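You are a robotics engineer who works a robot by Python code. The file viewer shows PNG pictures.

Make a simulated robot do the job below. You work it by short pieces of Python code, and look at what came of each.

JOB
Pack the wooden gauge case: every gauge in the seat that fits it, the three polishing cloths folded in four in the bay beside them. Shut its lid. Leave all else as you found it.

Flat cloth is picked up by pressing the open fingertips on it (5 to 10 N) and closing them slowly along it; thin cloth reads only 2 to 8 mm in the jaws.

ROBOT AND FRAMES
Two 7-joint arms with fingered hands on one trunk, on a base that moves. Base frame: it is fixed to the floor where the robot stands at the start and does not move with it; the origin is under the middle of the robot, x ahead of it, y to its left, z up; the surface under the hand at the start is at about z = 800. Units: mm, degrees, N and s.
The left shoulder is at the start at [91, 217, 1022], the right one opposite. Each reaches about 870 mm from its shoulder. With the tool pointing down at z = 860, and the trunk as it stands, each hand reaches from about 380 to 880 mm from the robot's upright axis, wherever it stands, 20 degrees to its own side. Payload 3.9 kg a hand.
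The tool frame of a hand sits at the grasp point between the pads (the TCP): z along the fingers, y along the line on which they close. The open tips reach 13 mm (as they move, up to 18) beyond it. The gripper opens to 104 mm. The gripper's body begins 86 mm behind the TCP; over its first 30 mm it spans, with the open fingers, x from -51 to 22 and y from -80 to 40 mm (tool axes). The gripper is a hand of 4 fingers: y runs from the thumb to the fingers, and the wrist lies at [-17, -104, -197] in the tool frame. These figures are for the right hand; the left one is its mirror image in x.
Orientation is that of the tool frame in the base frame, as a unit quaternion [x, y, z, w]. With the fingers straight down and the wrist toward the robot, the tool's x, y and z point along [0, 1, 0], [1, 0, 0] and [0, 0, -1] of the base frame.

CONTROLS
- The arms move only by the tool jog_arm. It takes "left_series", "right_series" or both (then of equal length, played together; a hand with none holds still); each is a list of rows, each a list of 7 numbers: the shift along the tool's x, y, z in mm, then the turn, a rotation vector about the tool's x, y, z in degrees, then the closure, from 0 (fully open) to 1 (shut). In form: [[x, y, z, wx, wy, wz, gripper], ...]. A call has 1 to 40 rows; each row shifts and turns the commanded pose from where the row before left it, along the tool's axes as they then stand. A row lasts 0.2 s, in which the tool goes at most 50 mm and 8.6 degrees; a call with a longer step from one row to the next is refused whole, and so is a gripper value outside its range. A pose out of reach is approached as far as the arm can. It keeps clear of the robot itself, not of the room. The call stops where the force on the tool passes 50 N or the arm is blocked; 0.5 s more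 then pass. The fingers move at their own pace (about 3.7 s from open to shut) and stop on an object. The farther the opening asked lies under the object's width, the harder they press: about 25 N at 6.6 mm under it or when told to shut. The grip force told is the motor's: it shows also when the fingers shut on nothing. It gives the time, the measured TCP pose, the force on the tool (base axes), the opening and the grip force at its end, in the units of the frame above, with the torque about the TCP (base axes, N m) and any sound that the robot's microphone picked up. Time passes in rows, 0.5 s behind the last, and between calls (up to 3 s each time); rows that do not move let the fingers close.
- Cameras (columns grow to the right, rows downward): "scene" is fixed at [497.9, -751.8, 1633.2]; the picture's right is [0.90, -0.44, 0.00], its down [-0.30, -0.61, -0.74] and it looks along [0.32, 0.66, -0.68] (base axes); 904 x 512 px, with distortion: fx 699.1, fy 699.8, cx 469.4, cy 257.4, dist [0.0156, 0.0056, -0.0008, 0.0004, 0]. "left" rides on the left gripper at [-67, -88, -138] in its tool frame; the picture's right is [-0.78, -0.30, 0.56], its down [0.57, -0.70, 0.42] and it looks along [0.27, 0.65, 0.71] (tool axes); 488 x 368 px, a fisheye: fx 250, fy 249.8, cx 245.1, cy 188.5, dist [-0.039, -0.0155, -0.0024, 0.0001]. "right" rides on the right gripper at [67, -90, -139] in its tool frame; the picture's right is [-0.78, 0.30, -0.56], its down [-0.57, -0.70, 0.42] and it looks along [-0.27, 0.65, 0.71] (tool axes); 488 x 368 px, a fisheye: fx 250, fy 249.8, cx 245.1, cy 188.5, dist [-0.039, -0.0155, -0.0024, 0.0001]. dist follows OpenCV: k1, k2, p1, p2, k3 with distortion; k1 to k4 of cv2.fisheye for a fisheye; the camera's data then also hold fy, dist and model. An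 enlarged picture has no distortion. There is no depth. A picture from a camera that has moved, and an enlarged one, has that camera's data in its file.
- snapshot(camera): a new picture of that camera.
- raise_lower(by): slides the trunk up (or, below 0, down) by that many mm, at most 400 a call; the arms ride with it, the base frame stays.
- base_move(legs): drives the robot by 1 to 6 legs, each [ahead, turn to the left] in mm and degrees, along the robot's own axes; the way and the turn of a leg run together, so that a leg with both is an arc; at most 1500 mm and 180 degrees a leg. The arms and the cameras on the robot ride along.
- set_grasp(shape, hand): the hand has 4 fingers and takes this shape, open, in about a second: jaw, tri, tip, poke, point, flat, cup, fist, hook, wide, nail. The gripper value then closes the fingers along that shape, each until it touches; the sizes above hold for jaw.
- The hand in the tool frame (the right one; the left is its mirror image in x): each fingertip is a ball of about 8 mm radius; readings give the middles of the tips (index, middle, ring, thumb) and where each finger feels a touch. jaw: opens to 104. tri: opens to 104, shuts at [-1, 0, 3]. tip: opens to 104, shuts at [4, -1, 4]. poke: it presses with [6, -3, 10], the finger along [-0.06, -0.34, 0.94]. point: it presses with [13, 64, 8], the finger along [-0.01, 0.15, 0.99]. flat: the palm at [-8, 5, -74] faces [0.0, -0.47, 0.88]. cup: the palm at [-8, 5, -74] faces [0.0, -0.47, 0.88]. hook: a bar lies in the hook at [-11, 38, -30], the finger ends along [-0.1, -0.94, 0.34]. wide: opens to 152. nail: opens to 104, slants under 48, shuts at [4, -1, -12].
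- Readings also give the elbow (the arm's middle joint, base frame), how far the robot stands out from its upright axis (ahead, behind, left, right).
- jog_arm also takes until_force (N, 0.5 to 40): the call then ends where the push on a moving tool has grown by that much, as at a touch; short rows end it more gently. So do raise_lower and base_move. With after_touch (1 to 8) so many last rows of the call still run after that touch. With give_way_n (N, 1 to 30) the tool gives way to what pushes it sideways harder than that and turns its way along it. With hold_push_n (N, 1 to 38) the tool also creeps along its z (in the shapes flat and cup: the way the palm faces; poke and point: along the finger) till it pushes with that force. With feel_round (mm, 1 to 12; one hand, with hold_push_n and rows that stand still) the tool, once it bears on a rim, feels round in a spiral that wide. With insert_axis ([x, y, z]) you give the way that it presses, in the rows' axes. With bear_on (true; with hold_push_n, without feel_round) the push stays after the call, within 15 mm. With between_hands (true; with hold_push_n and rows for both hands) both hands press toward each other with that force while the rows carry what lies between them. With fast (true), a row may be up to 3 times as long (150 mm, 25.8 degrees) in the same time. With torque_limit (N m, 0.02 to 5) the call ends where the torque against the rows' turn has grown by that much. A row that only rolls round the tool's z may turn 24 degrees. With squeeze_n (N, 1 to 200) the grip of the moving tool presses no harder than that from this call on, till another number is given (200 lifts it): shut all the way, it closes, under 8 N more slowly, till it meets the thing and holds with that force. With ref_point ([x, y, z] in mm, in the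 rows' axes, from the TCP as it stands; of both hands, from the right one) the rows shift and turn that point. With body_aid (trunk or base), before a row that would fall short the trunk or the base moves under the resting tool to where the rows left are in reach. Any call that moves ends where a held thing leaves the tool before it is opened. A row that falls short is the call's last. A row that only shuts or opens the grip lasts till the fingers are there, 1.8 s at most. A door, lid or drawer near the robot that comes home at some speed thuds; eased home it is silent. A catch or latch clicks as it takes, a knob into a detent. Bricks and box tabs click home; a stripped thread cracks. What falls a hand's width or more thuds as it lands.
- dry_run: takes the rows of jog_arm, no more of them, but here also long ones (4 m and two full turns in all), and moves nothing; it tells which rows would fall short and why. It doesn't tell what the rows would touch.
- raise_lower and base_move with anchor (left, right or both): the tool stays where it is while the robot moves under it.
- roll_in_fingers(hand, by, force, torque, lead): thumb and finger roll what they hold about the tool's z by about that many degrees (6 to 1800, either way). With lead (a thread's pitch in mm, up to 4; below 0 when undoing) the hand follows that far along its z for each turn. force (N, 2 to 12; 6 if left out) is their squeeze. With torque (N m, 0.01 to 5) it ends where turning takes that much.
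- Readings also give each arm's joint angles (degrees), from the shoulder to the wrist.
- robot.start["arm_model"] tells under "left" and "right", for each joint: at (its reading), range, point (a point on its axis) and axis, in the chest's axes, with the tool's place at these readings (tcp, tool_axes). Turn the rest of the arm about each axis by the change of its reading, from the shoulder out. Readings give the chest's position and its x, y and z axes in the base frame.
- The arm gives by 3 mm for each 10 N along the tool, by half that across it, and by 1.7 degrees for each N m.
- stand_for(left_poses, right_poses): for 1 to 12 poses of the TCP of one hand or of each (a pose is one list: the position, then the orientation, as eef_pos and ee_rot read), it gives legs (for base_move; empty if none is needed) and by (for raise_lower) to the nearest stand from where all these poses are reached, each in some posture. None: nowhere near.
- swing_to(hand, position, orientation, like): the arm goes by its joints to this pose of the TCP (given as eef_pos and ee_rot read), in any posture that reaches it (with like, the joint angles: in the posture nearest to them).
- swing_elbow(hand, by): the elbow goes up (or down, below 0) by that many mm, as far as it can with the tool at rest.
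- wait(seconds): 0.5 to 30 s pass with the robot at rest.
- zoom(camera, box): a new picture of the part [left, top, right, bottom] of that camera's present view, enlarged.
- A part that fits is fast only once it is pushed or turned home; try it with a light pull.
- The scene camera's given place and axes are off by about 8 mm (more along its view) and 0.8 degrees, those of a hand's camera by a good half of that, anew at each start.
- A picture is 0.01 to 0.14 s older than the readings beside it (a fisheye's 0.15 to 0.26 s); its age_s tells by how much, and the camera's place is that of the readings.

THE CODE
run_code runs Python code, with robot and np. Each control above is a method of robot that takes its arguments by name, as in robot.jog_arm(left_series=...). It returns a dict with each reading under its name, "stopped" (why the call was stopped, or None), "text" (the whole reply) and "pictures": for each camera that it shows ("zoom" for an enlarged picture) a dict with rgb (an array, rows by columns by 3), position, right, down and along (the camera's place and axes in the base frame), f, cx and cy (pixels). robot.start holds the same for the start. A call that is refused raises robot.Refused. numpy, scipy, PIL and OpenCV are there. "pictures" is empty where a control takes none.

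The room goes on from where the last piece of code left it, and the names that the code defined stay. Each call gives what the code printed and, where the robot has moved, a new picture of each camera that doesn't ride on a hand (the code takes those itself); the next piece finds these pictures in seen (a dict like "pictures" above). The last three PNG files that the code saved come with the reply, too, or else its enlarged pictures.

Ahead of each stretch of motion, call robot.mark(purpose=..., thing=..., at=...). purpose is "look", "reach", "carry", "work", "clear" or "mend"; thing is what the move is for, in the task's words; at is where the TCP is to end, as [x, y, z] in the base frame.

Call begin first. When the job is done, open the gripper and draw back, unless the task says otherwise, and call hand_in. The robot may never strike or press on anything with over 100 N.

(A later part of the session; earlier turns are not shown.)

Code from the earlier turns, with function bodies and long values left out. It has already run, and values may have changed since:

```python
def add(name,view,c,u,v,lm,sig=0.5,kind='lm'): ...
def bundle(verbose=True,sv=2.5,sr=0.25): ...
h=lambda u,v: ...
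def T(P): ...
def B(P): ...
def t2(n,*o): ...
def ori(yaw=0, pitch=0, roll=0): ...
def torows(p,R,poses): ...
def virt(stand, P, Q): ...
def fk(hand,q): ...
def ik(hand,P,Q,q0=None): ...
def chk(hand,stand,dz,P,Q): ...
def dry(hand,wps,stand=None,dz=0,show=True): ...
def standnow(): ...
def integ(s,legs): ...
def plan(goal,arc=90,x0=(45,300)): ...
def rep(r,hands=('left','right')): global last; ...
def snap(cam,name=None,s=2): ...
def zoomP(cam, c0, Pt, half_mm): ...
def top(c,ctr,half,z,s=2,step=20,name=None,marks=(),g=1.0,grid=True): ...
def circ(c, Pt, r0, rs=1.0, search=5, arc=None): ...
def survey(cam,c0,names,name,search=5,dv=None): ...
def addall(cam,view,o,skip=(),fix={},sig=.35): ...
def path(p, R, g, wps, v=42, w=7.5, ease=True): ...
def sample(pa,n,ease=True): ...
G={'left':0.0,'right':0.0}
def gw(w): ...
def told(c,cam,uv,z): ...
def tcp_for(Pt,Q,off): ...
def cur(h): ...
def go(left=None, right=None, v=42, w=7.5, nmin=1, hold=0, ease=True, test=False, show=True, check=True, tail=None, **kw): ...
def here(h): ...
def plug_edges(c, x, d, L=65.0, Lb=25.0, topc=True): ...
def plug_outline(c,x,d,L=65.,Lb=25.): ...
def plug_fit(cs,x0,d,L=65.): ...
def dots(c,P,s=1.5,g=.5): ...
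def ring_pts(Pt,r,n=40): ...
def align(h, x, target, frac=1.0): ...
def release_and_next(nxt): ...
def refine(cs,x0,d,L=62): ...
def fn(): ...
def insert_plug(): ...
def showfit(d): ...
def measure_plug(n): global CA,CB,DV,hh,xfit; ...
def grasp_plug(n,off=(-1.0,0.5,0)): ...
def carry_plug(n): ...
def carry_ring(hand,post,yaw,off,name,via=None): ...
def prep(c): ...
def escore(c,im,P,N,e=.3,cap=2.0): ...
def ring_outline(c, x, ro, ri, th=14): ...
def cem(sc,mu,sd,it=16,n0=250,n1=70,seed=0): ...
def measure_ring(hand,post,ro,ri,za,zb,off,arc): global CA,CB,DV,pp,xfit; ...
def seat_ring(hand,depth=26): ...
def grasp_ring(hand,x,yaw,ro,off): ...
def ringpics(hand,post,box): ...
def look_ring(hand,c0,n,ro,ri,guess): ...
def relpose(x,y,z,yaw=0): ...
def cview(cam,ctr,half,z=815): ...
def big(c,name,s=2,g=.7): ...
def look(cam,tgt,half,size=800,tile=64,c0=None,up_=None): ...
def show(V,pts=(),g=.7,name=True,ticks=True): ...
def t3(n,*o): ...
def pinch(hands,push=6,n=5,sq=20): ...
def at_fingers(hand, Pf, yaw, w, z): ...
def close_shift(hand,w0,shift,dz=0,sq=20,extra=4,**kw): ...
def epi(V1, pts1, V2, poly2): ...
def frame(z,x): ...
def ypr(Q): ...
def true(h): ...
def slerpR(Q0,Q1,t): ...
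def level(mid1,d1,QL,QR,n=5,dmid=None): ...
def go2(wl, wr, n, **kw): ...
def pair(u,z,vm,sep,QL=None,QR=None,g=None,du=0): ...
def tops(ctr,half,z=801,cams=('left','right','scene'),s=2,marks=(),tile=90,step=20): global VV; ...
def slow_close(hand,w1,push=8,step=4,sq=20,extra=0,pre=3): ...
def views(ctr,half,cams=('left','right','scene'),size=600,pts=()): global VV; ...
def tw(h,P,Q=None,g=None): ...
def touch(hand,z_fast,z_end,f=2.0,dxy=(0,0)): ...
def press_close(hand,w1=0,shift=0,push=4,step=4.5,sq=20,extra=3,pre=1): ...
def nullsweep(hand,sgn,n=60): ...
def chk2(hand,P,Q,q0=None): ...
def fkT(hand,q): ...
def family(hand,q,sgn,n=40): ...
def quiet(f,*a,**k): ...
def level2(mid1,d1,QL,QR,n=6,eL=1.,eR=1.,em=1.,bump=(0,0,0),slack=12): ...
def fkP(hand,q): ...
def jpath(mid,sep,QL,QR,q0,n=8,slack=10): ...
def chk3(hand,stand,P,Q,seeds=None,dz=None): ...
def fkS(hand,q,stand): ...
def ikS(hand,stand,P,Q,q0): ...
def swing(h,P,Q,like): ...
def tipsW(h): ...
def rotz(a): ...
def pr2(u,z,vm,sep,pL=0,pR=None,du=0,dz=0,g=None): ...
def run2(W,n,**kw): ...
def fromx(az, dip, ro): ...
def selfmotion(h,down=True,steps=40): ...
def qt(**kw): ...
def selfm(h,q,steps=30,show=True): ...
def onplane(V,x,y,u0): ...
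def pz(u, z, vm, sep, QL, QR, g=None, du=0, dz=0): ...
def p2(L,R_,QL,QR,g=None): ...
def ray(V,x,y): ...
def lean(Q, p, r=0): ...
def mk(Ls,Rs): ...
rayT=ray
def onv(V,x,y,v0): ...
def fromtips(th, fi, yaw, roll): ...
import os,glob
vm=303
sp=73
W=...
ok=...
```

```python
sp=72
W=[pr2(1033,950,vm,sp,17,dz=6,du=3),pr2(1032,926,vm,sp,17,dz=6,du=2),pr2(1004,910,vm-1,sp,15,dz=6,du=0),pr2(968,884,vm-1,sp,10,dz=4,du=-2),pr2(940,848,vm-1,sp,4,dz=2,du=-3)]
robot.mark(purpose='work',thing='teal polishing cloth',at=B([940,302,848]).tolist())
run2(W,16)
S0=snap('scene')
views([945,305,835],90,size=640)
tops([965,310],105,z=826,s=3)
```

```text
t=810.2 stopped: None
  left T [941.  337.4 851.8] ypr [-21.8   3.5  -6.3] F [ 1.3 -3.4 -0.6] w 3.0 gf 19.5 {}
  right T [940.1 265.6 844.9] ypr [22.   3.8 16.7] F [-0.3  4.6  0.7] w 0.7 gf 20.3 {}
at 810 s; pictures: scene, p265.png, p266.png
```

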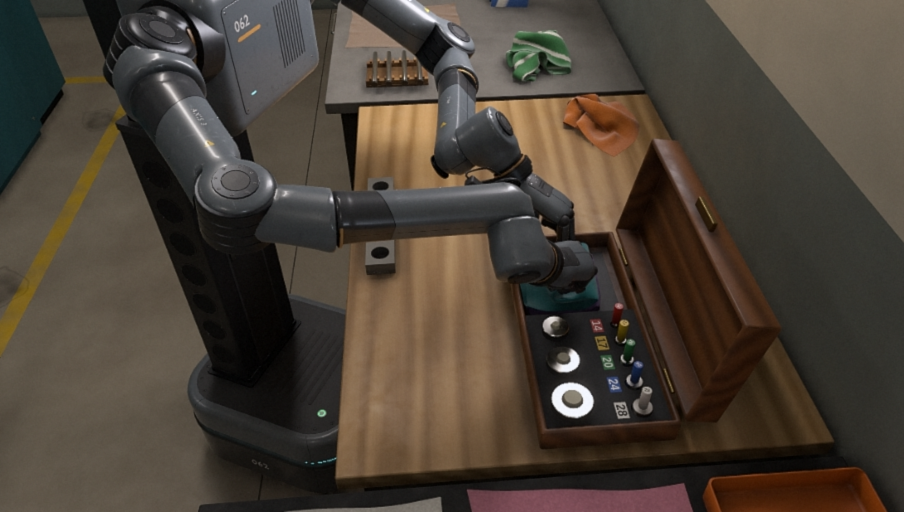

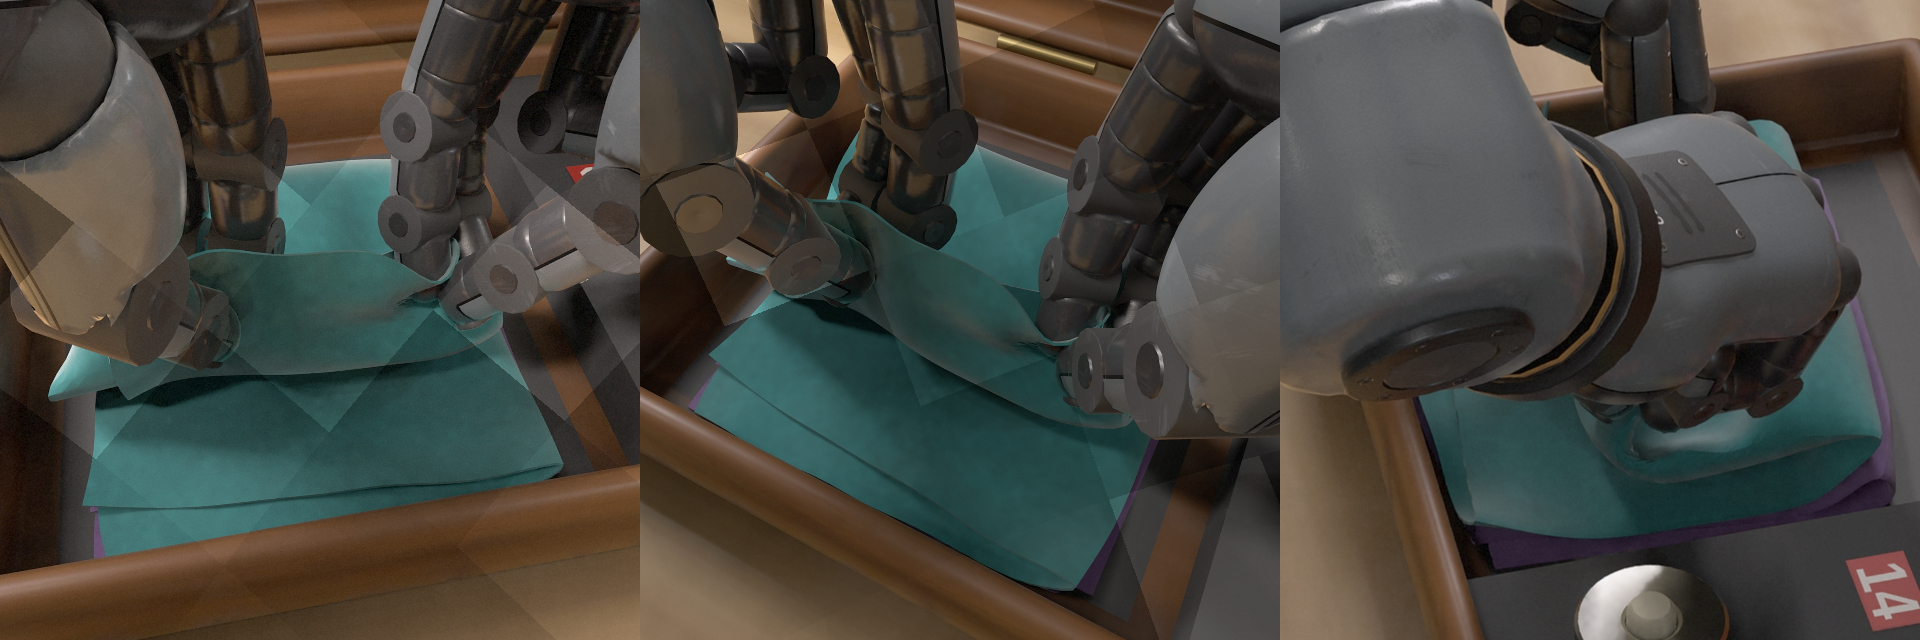

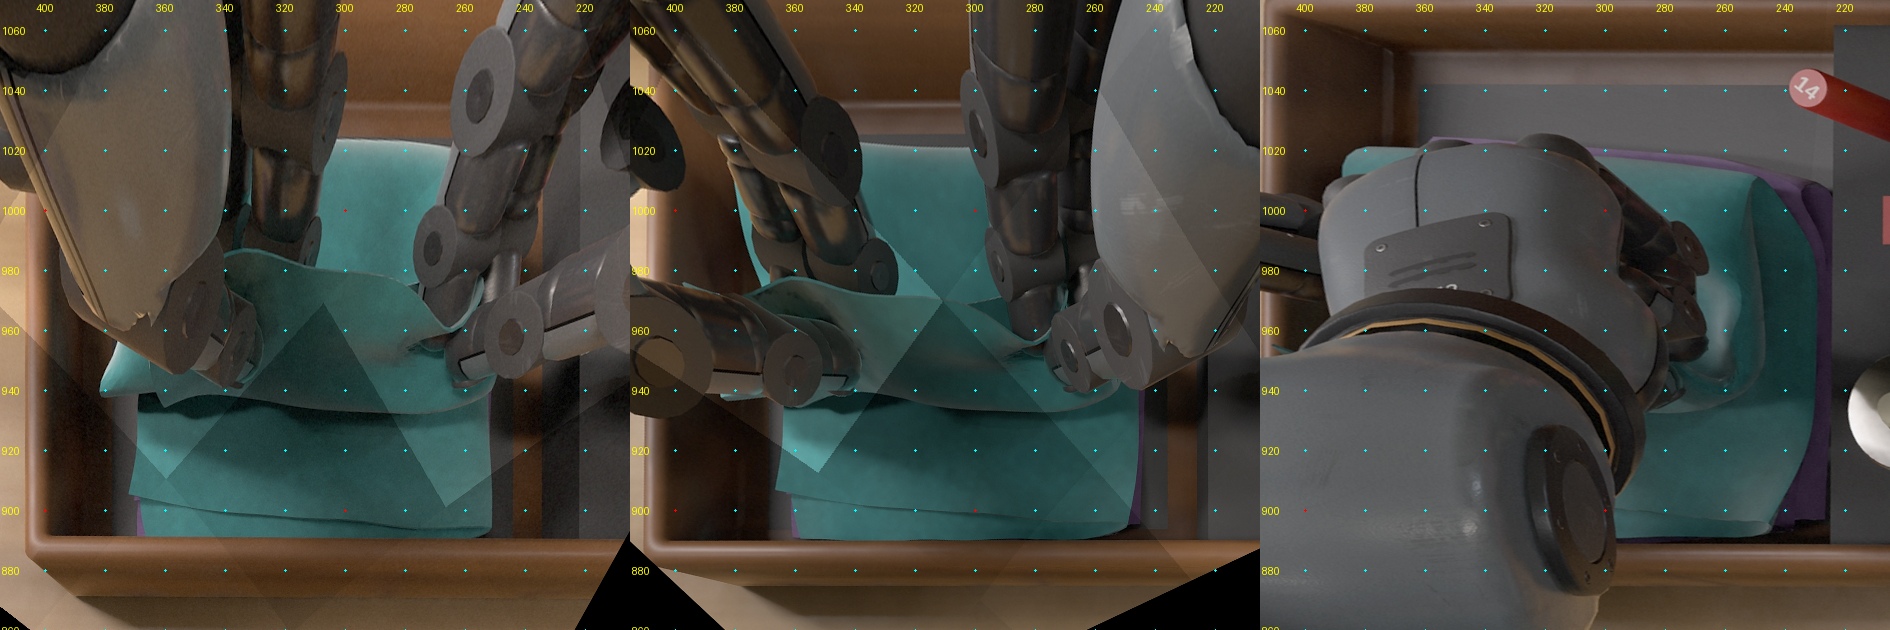

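```python
robot.mark(purpose='clear',thing='teal polishing cloth',at=B([885,303,930]).tolist())
rows=[[0]*6+[gw(20)]]*4
r=robot.jog_arm(left_series=rows,right_series=rows);G['left']=G['right']=gw(20);rep(r)
W=[pr2(929,856,vm-1,76,4,dz=2,du=-3),pr2(906,869,vm,82,4,dz=2,du=-2),pr2(888,930,vm+4,100,4,g=gw(30))]
run2(W,9)
robot.wait(seconds=0.5)
S0=snap('scene')
views([955,305,830],95,size=640)
tops([965,310],105,z=828,s=3)
```

```text
t=811.7 stopped: None
  left T [941.3 338.1 851.8] ypr [-21.9   3.4  -6.2] F [0.4 0.1 0.1] w 20.4 gf 0.2 {'left_mean force': [0.54, -0.99, -0.07]}
  right T [940.3 265.5 844.7] ypr [22.1  3.6 16.5] F [0.6 0.7 0.3] w 21.5 gf 0.2 {'right_mean force': [0.97, 1.37, 0.42]}
t=814.0 stopped: None
  left T [891.1 356.5 933.6] ypr [-21.8   3.6  -6.3] F [ 0.8 -0.  -0.1] w 28.1 gf 0.1 {}
  right T [886.8 256.7 927.6] ypr [21.9  3.8 16.7] F [0.2 0.8 0. ] w 30.3 gf 0.1 {}
at 814 s; pictures: scene, p267.png, p268.png
```

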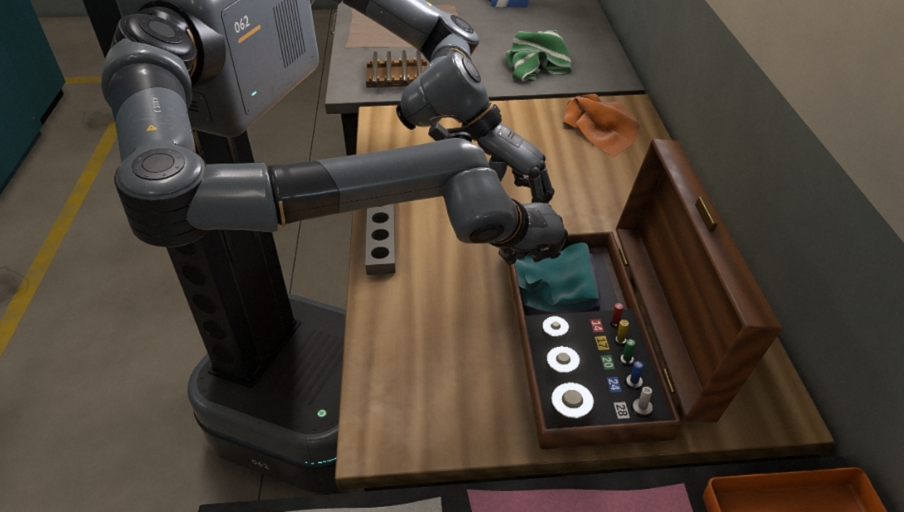

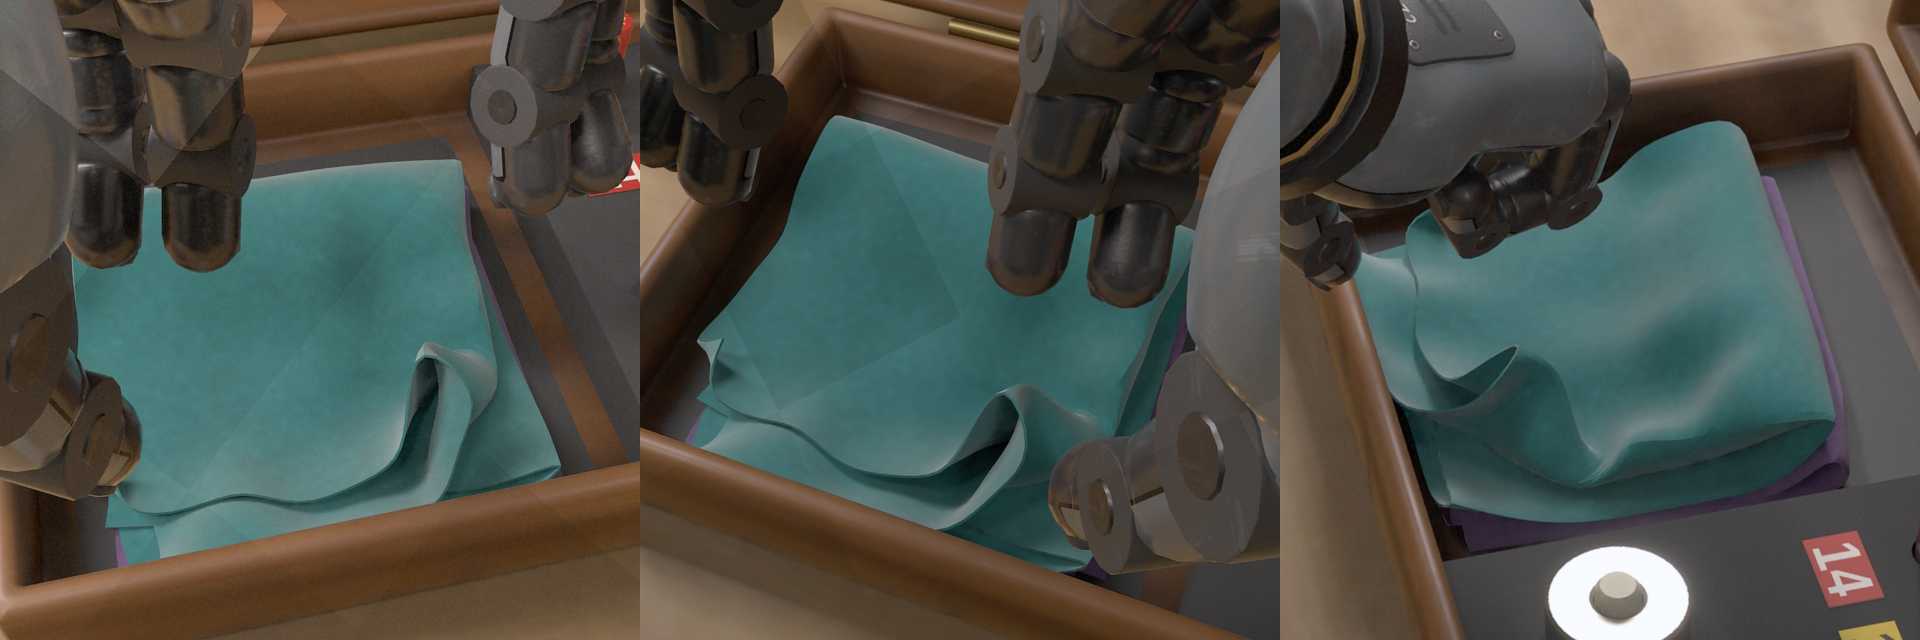

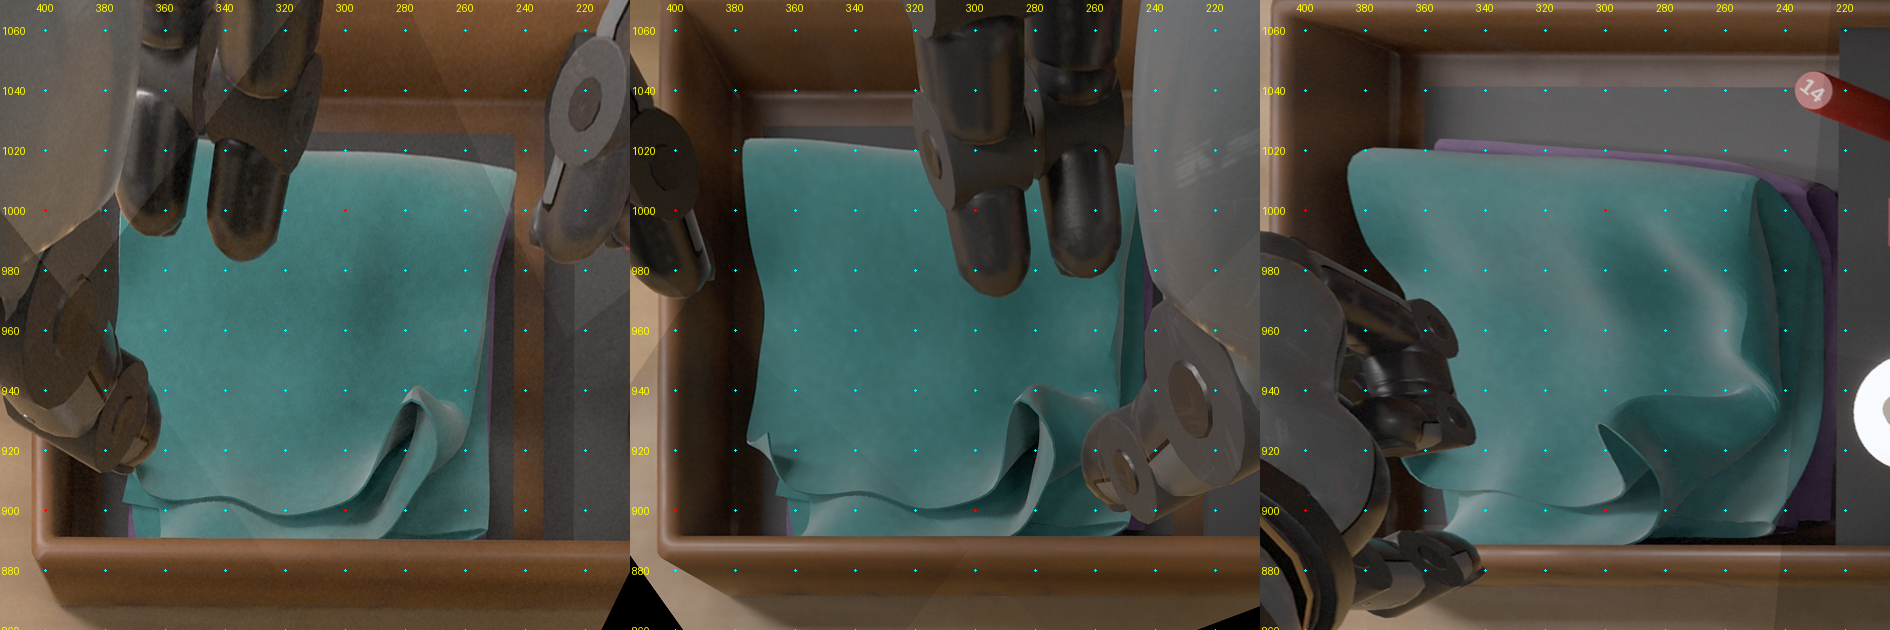

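```python
t3('tip',(VV['left'],0,0),(VV['right'],0,0)) if False else None
views([955,305,830],95,size=640)
t3('tip',(VV['left'],425,346),(VV['right'],365,390),(VV['scene'],236,347))
t3('base crease',(VV['left'],495,378),(VV['right'],455,412),(VV['scene'],317,483))
t3('edge mid',(VV['left'],310,503),(VV['right'],240,476))
t3('fold right',(VV['left'],460,161),(VV['scene'],552,420))
t3('fold left',(VV['right'],196,118),(VV['scene'],445,123))
views([915,365,830],35,size=640)
views([920,275,838],40,size=640)
```

```text
tip [925.2 282.  848.3] [0.9 0.7 1.2]
base crease [941.1 256.5 813.4] [6.7 6.8 0.9]
edge mid [916.2 316.9 791.8] [0. 0.]
fold right [1008.3  244.8  832.3] [0.4 0.4]
fold left [1011.6  369.7  840. ] [0.6 0.6]
at 814 s; pictures: p269.png, p270.png, p271.png
```

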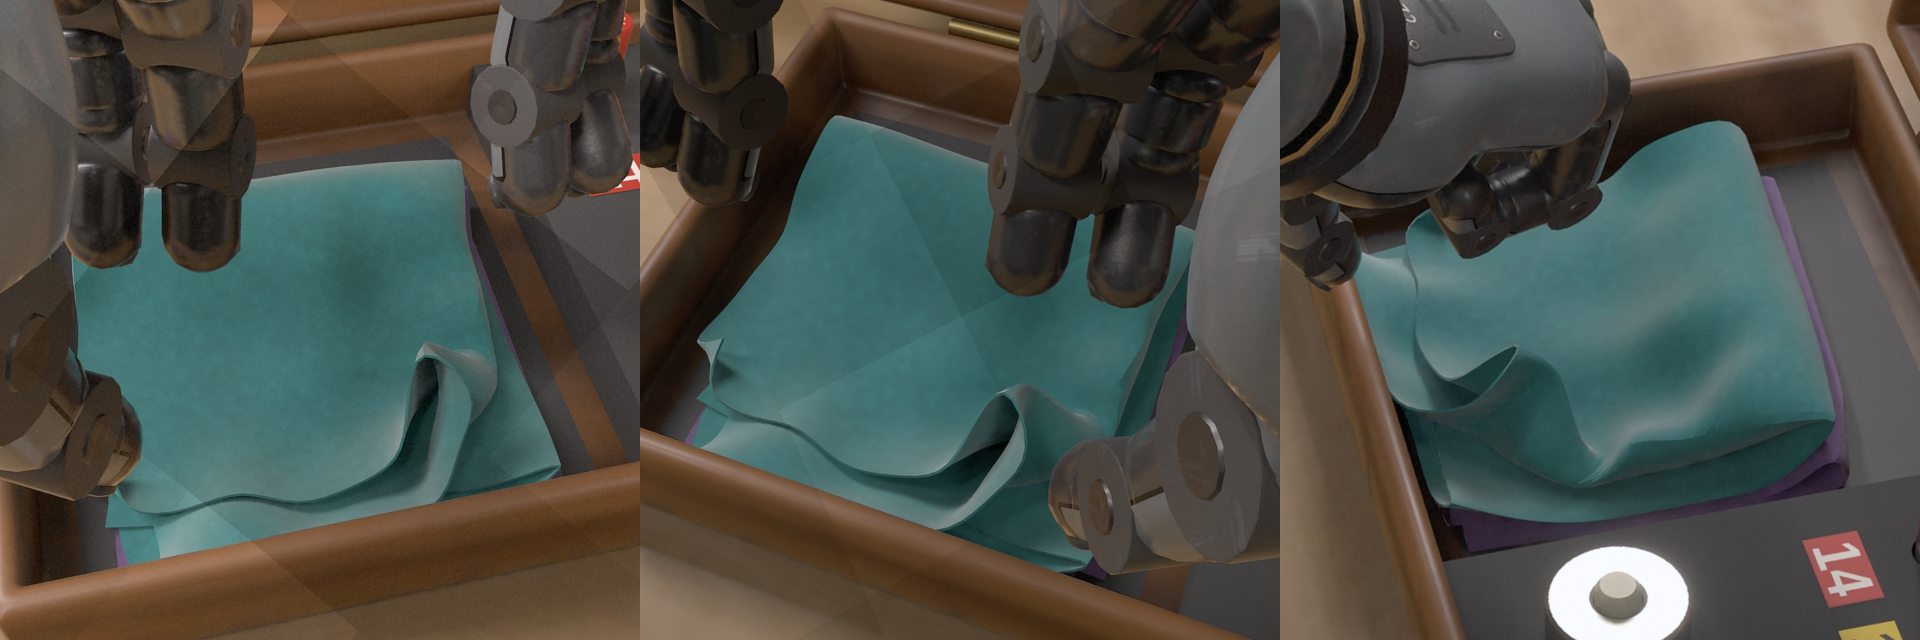

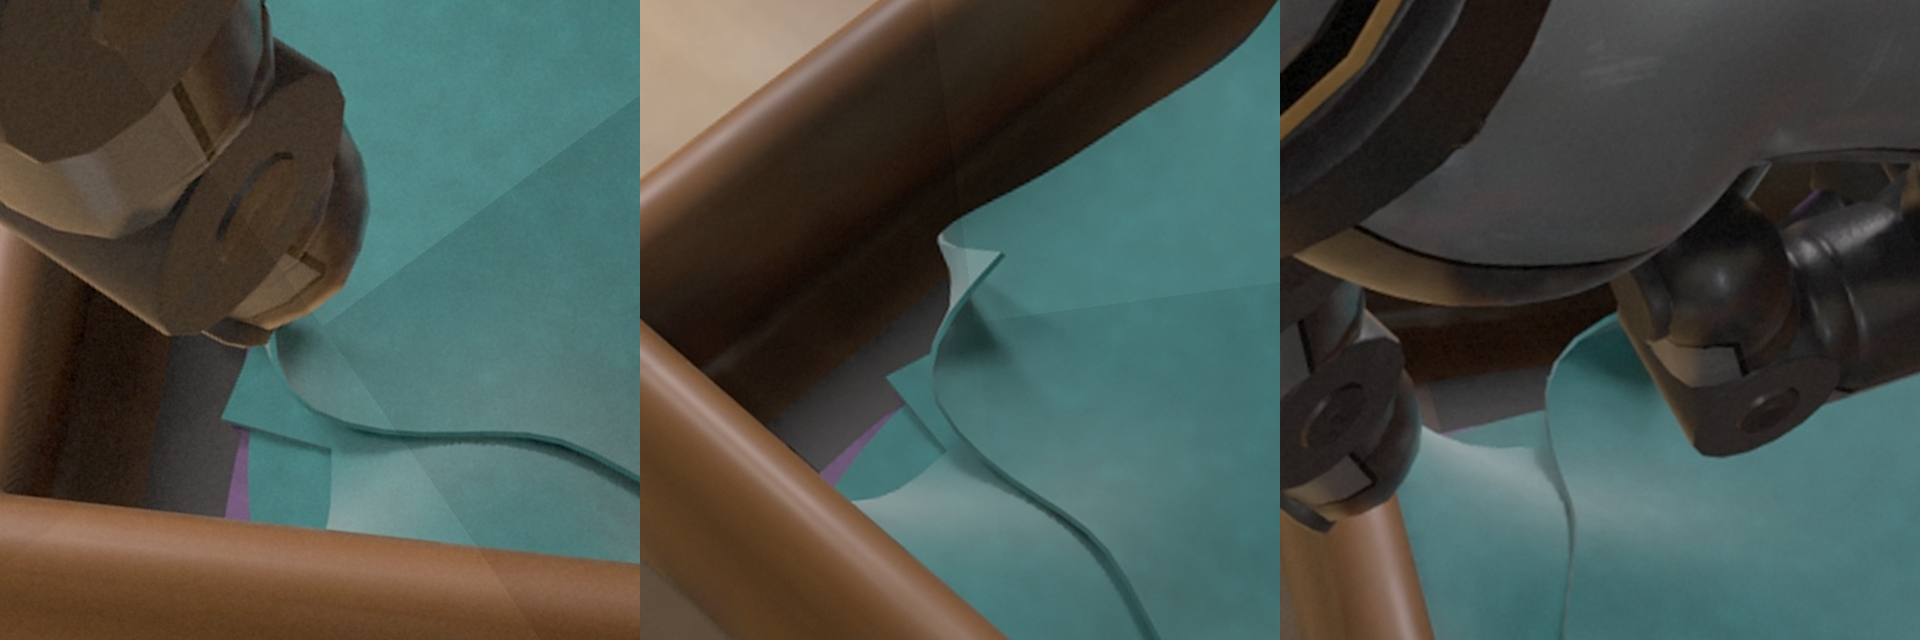

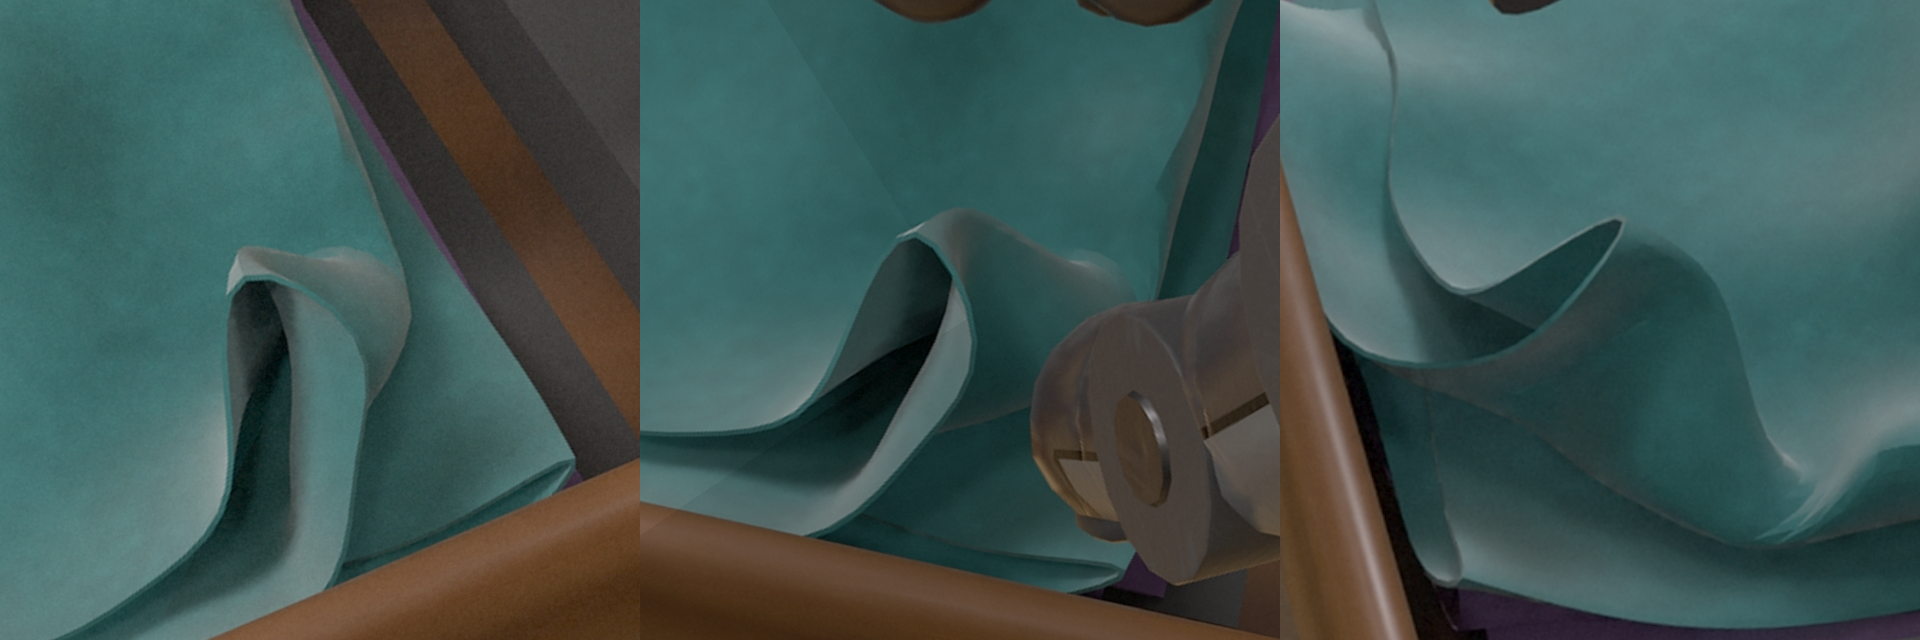

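```python
def byfingers(fi,Q,w):
    # TCP that puts the middle between index and middle fingertip at fi
    return np.array(fi,float)-T(Q@np.array([0,w/2+8,4.]))
QLw=ori(-48,-24,0);w=30
WL=[tw('left',byfingers((930,352,885),QLw,w),slerpR(cur('left')[1],QLw,.7)),tw('left',byfingers((937,347,846),QLw,w),QLw),tw('left',byfingers((934,351,834),QLw,w),QLw)]
WL2=[tw('left',byfingers((914,373,833),QLw,w),QLw)]
WL3=[tw('left',byfingers((914,376,880),QLw,w),QLw),tw('left',(900,470,950),ori(-30,-8,0))]
print(qt(left=WL+WL2+WL3))
QRw=ori(45,-26,0)
WR=[tw('right',byfingers((936,295,885),QRw,w),slerpR(cur('right')[1],QRw,.7)),tw('right',byfingers((942,300,850),QRw,w),QRw),tw('right',byfingers((938,296,839),QRw,w),QRw)]
WR2=[tw('right',byfingers((922,277,838),QRw,w),QRw),tw('right',byfingers((910,260,834),QRw,w),QRw)]
print([x[0].round() for x in WL+WL2+WR+WR2])
```

```text
(True, "12 rows: ['every row is in reach']")
[array([920., 366., 901.]), array([927., 361., 862.]), array([924., 365., 850.]), array([904., 387., 849.]), array([921., 282., 897.]), array([927., 287., 862.]), array([923., 283., 851.]), array([907., 264., 850.]), array([895., 247., 846.])]
at 814 s; pictures: scene
```

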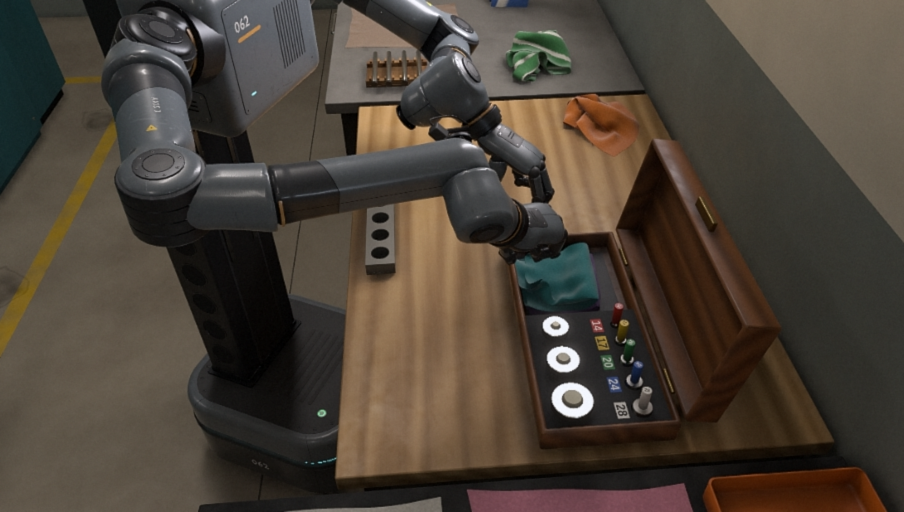

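```python
QLw=ori(-48,-29,0);QRw=ori(45,-30,0)
WL=[tw('left',byfingers((930,352,885),QLw,w),slerpR(cur('left')[1],QLw,.7)),tw('left',byfingers((937,347,848),QLw,w),QLw),tw('left',byfingers((934,351,835),QLw,w),QLw)]
WL2=[tw('left',byfingers((914,373,833),QLw,w),QLw)]
WL3=[tw('left',byfingers((914,378,880),QLw,w),QLw),tw('left',(920,520,970),ori(-20,0,0))]
ok=qt(left=WL+WL2+WL3);print(ok)
if ok[0]:
    robot.mark(purpose='work',thing='teal polishing cloth',at=B(WL2[0][0]).tolist())
    go(left=WL,v=22)
    r=go(left=WL2,v=5,ease=False,until_force=5,check=False)
    robot.mark(purpose='clear',thing='teal polishing cloth',at=B([920,520,970]).tolist())
    WR=[tw('right',byfingers((925,285,905),QRw,w),slerpR(cur('right')[1],QRw,.6))]
    go(left=WL3,v=34)
    WR=[tw('right',byfingers((936,295,890),QRw,w),slerpR(cur('right')[1],QRw,.7)),tw('right',byfingers((943,301,853),QRw,w),QRw),tw('right',byfingers((939,297,839),QRw,w),QRw)]
    WR2=[tw('right',byfingers((922,277,838),QRw,w),QRw),tw('right',byfingers((910,260,835),QRw,w),QRw)]
    print(qt(right=WR+WR2))
    S0=snap('scene')
    views([930,320,830],75,size=640,cams=('right','scene'))
```

```text
(True, "14 rows: ['every row is in reach']")
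t=816.3 stopped: None
  left T [925.3 364.7 853. ] ypr [-48.  -29.1   0.1] F [0.7 0.2 0.7] w 28.5 gf 0.0 {}
t=818.0 stopped: None
  left T [904.8 386.6 851. ] ypr [-48.  -29.2   0.3] F [ 0.9 -0.3  0.7] w 28.5 gf 0.0 {}
t=819.8 stopped: None
  left T [922.8 519.8 973.4] ypr [-20.  -0.   0.] F [0.7 0.1 0.4] w 28.5 gf 0.1 {}
(True, "9 rows: ['every row is in reach']")
at 820 s; pictures: scene, p272.png
```

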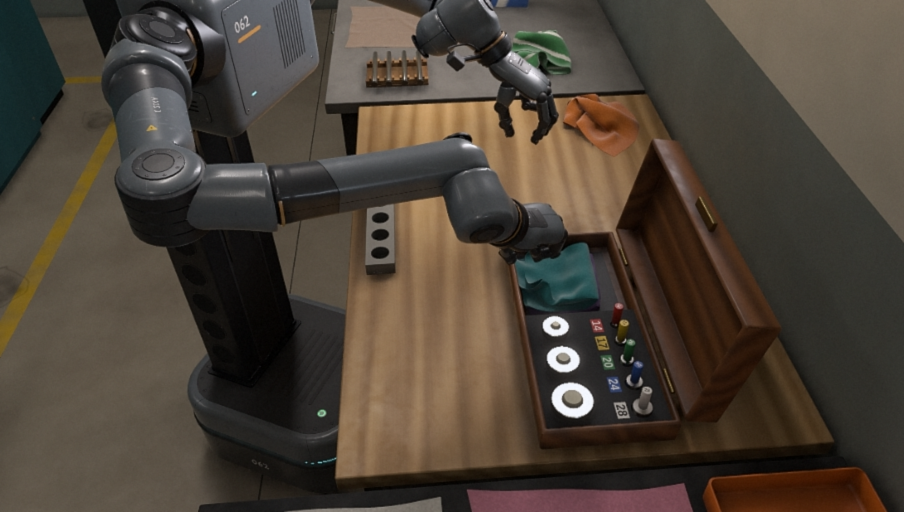

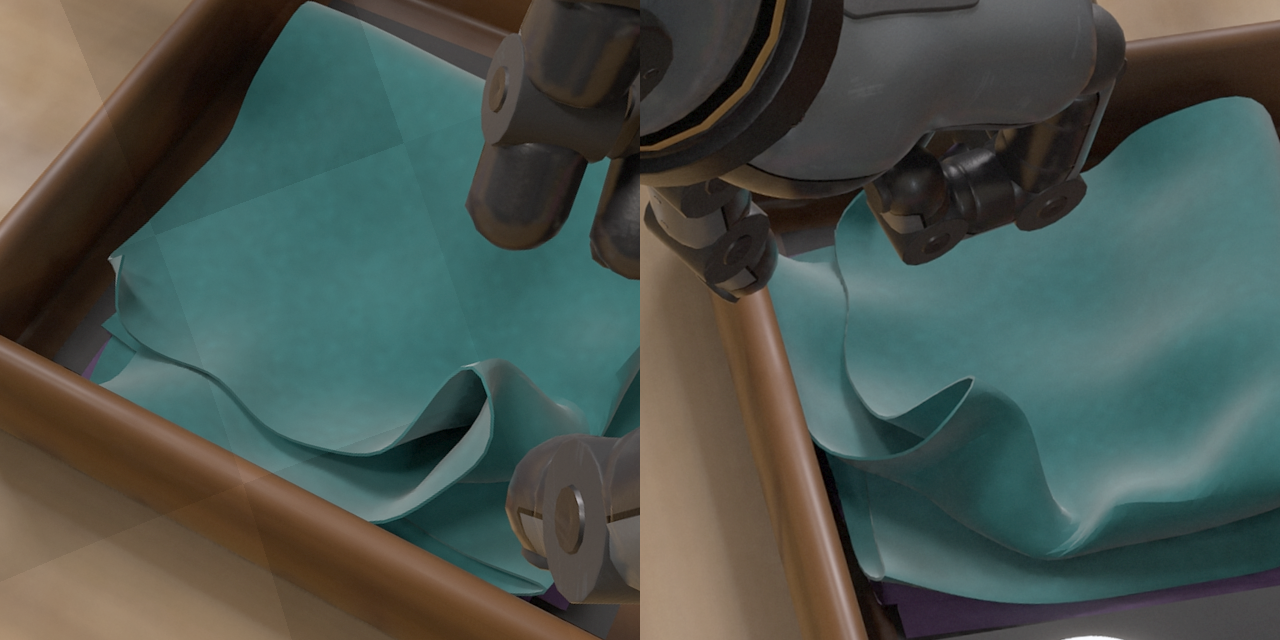

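```python
robot.mark(purpose='work',thing='teal polishing cloth',at=B(WR2[-1][0]).tolist())
go(right=WR,v=22)
WR2=[tw('right',byfingers((923,278,837),QRw,w),QRw),tw('right',byfingers((911,261,833),QRw,w),QRw)]
r=go(right=WR2,v=5,ease=False,until_force=5,check=False)
S0=snap('scene')
print(tipsW('right'))
views([920,275,832],55,size=640,cams=('right','scene'))
```

```text
t=821.7 stopped: None
  right T [924.5 283.6 851.4] ypr [ 45.  -30.   -0.2] F [-0.5  0.4  0.5] w 30.3 gf 0.0 {}
t=824.1 stopped: None
  right T [896.6 247.5 845. ] ypr [ 45.  -29.9  -0.2] F [-0.2  0.2  0.5] w 30.3 gf 0.1 {}
[array([904.8, 266.2, 832.1]), array([918.5, 252.7, 832.3]), array([935.4, 241.2, 896.9]), array([883.8, 233. , 856.7])]
at 824 s; pictures: scene, p273.png
```

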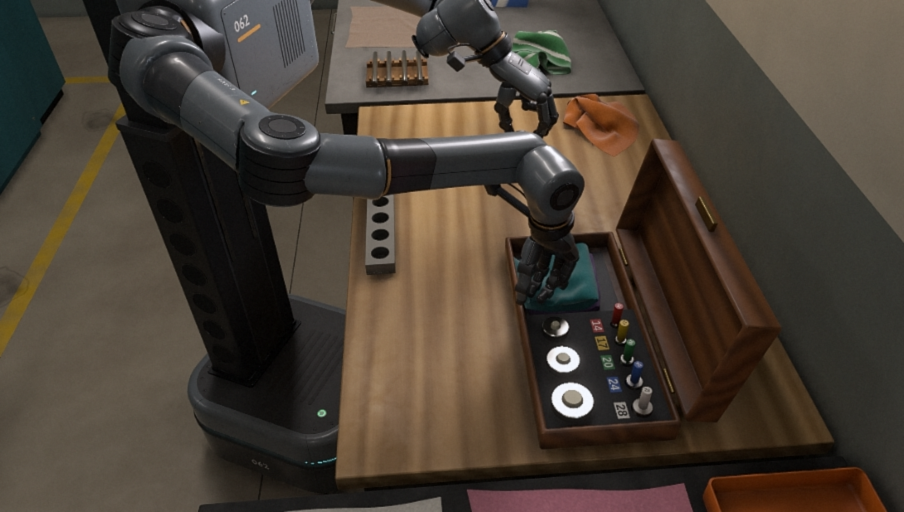

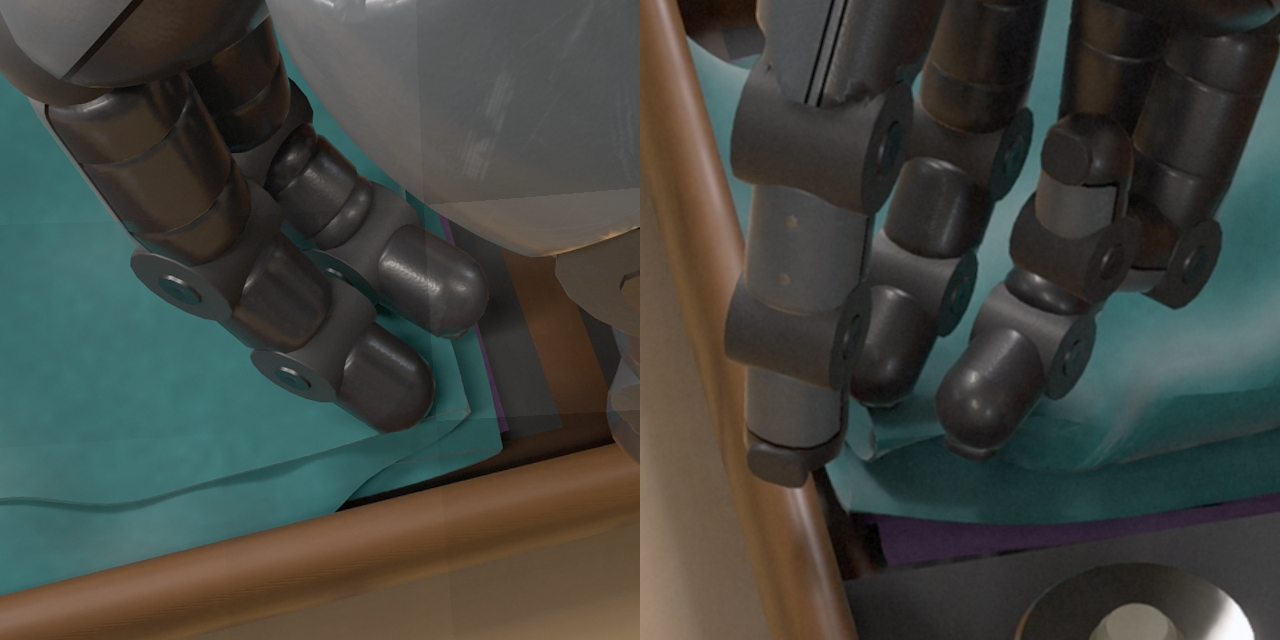

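```python
import os, glob
print(sorted(glob.glob('p*.png'))[:3], len(glob.glob('p*.png')), os.getcwd())
S0=snap('scene',fn())
print(true('left'),true('right'),G)
```

```text
['p256.png', 'p257.png', 'p258.png'] 17 /workdir/runs/start0
[919.7 519.9 970.3] [898.6 247.5 847. ] {'left': 0.7115384615384616, 'right': 0.7115384615384616}
at 824 s; pictures: p274.png
```

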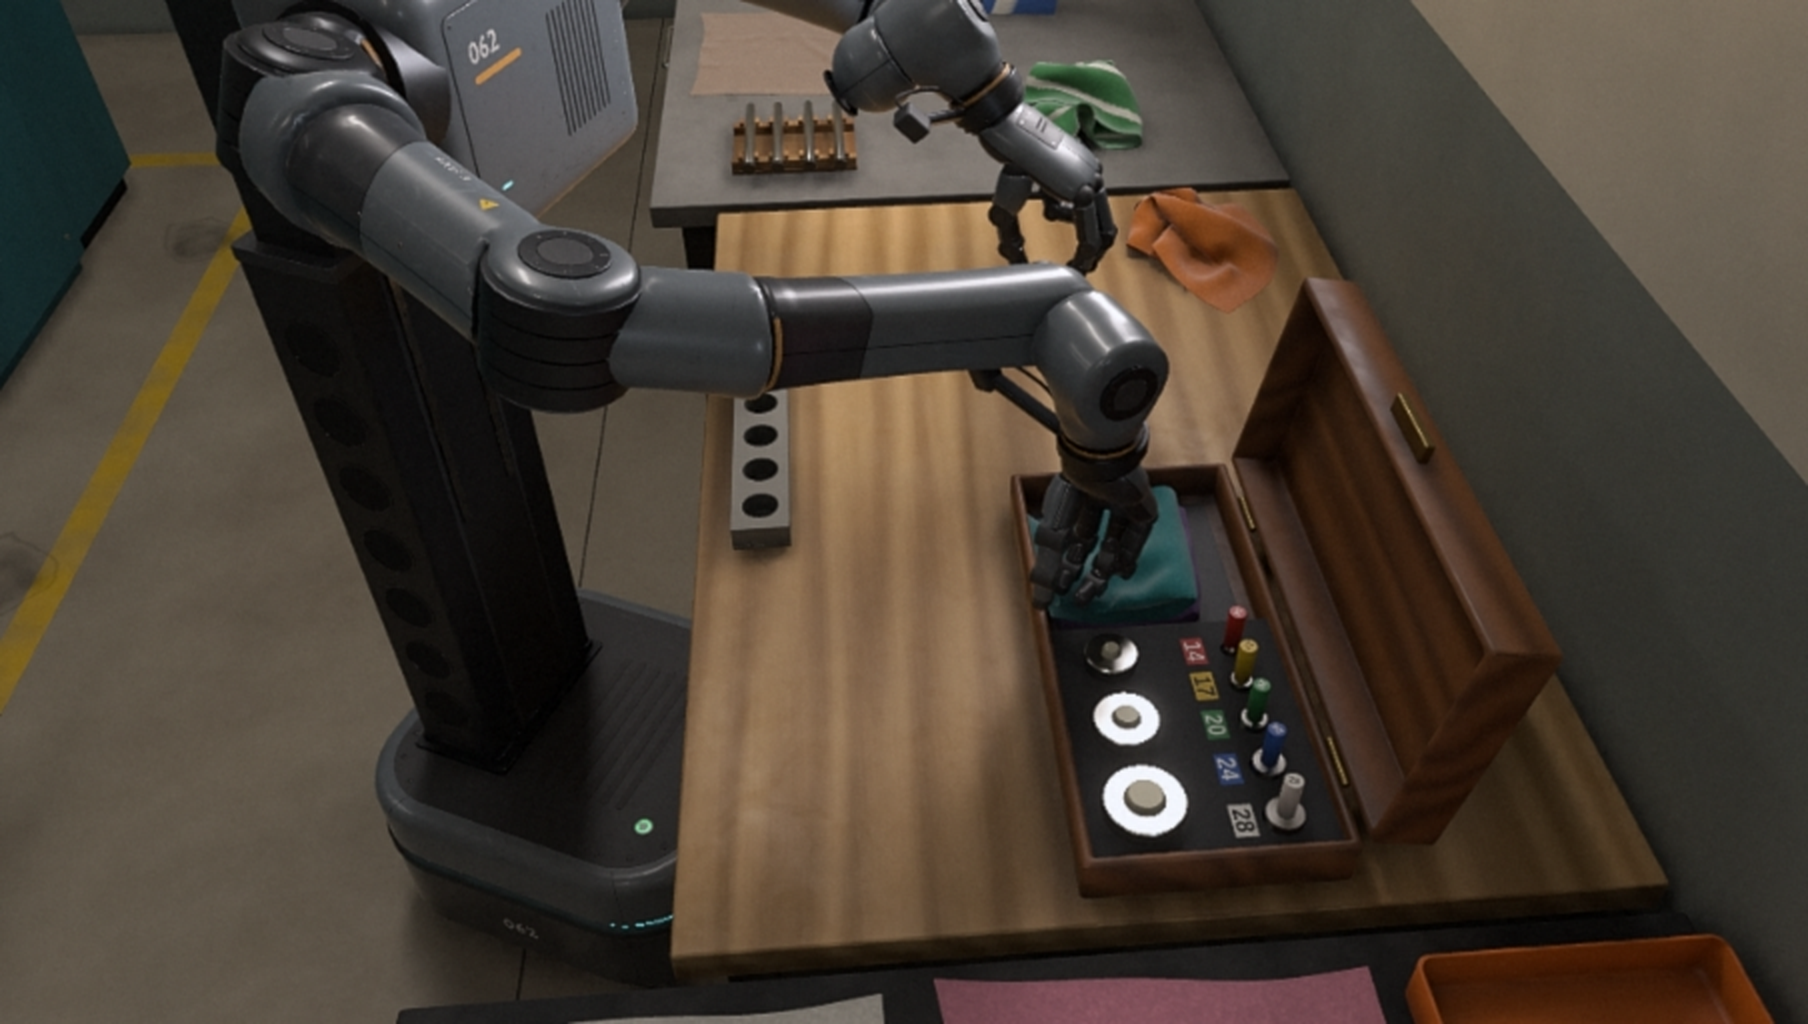

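```python
views([1140,800,815],135,cams=('left','scene'),size=900)
```

```text
at 824 s; pictures: p275.png
```

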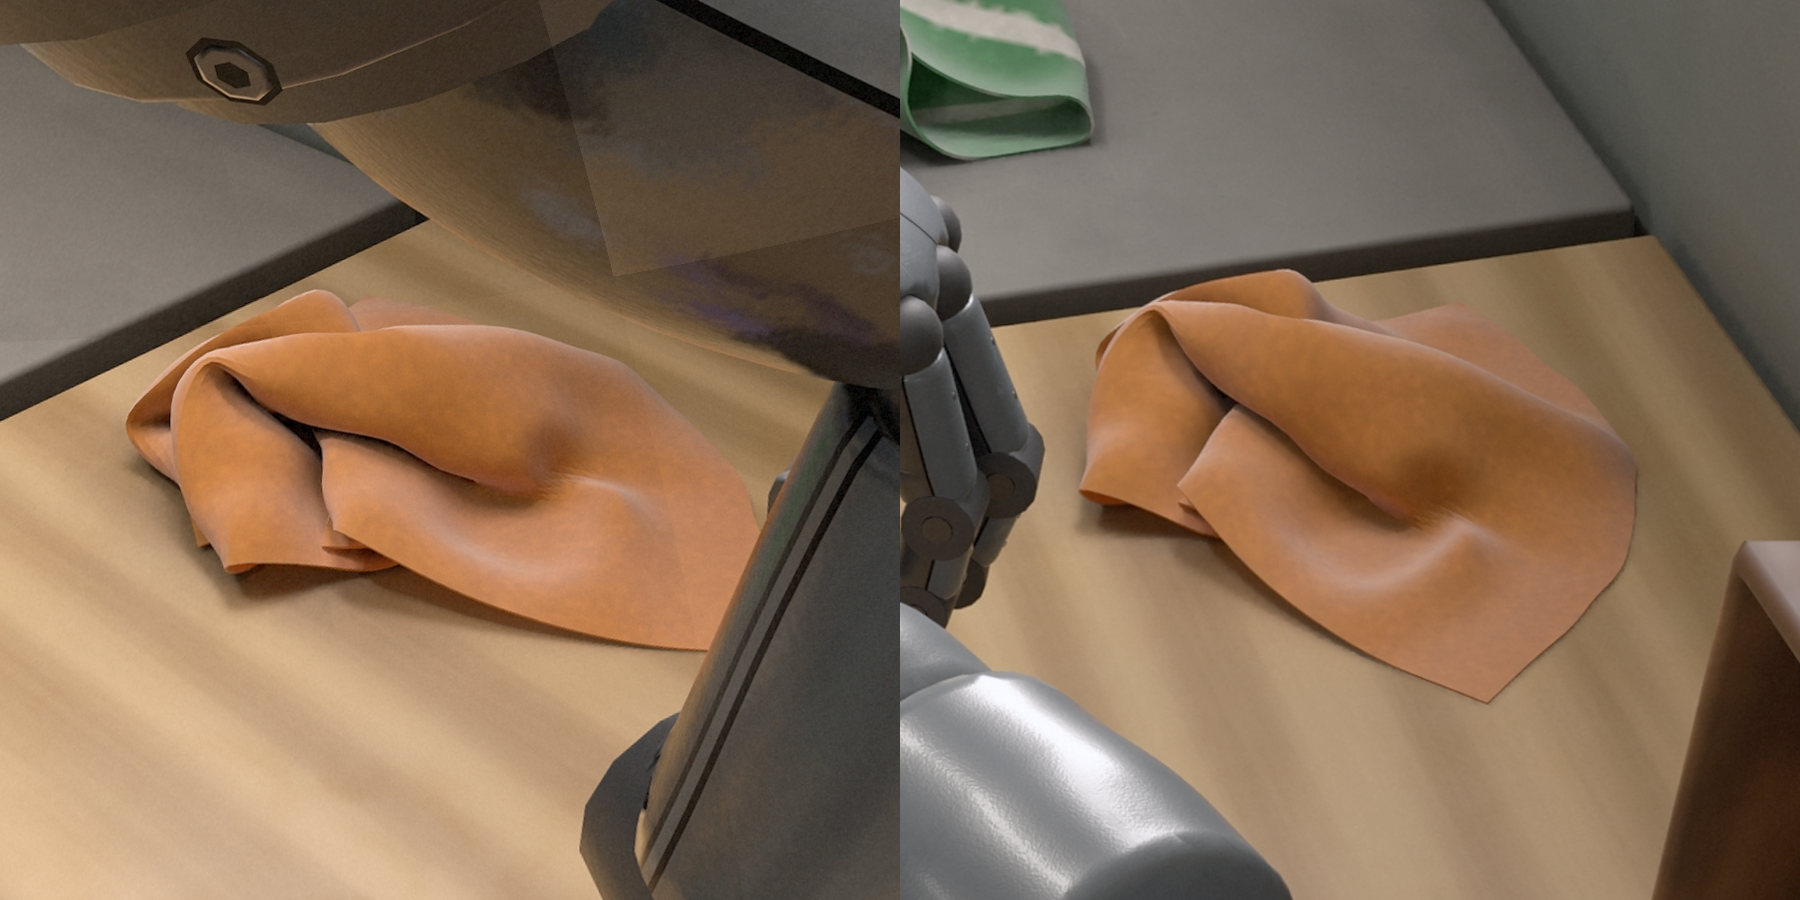

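```python
t3('fold1',(VV['left'],333,530),(VV['scene'],279,485))
t3('peek',(VV['left'],323,548),(VV['scene'],277,502))
t3('fold2',(VV['left'],226,567),(VV['scene'],180,489))
t3('ridge',(VV['left'],215,360),(VV['scene'],255,305))
for p in [(197,546),(127,420)]:
    o,d=rayT(VV['left'],*p);print([ (o+d*(z-o[2])/d[2]).round() for z in (800,810,820)])
views([1090,815,815],70,cams=('left','scene'),size=900)
```

```text
fold1 [1085.5  793.9  816.3] [0.6 0.6]
peek [1086.2  799.1  807.2] [0.5 0.5]
fold2 [1059.   809.4  810.3] [0.4 0.4]
ridge [1093.7  850.   845.7] [0.3 0.3]
[array([1069.,  835.,  800.]), array([1061.,  824.,  810.]), array([1052.,  813.,  820.])]
[array([1099.,  904.,  800.]), array([1089.,  891.,  810.]), array([1080.,  877.,  820.])]
at 824 s; pictures: p276.png
```

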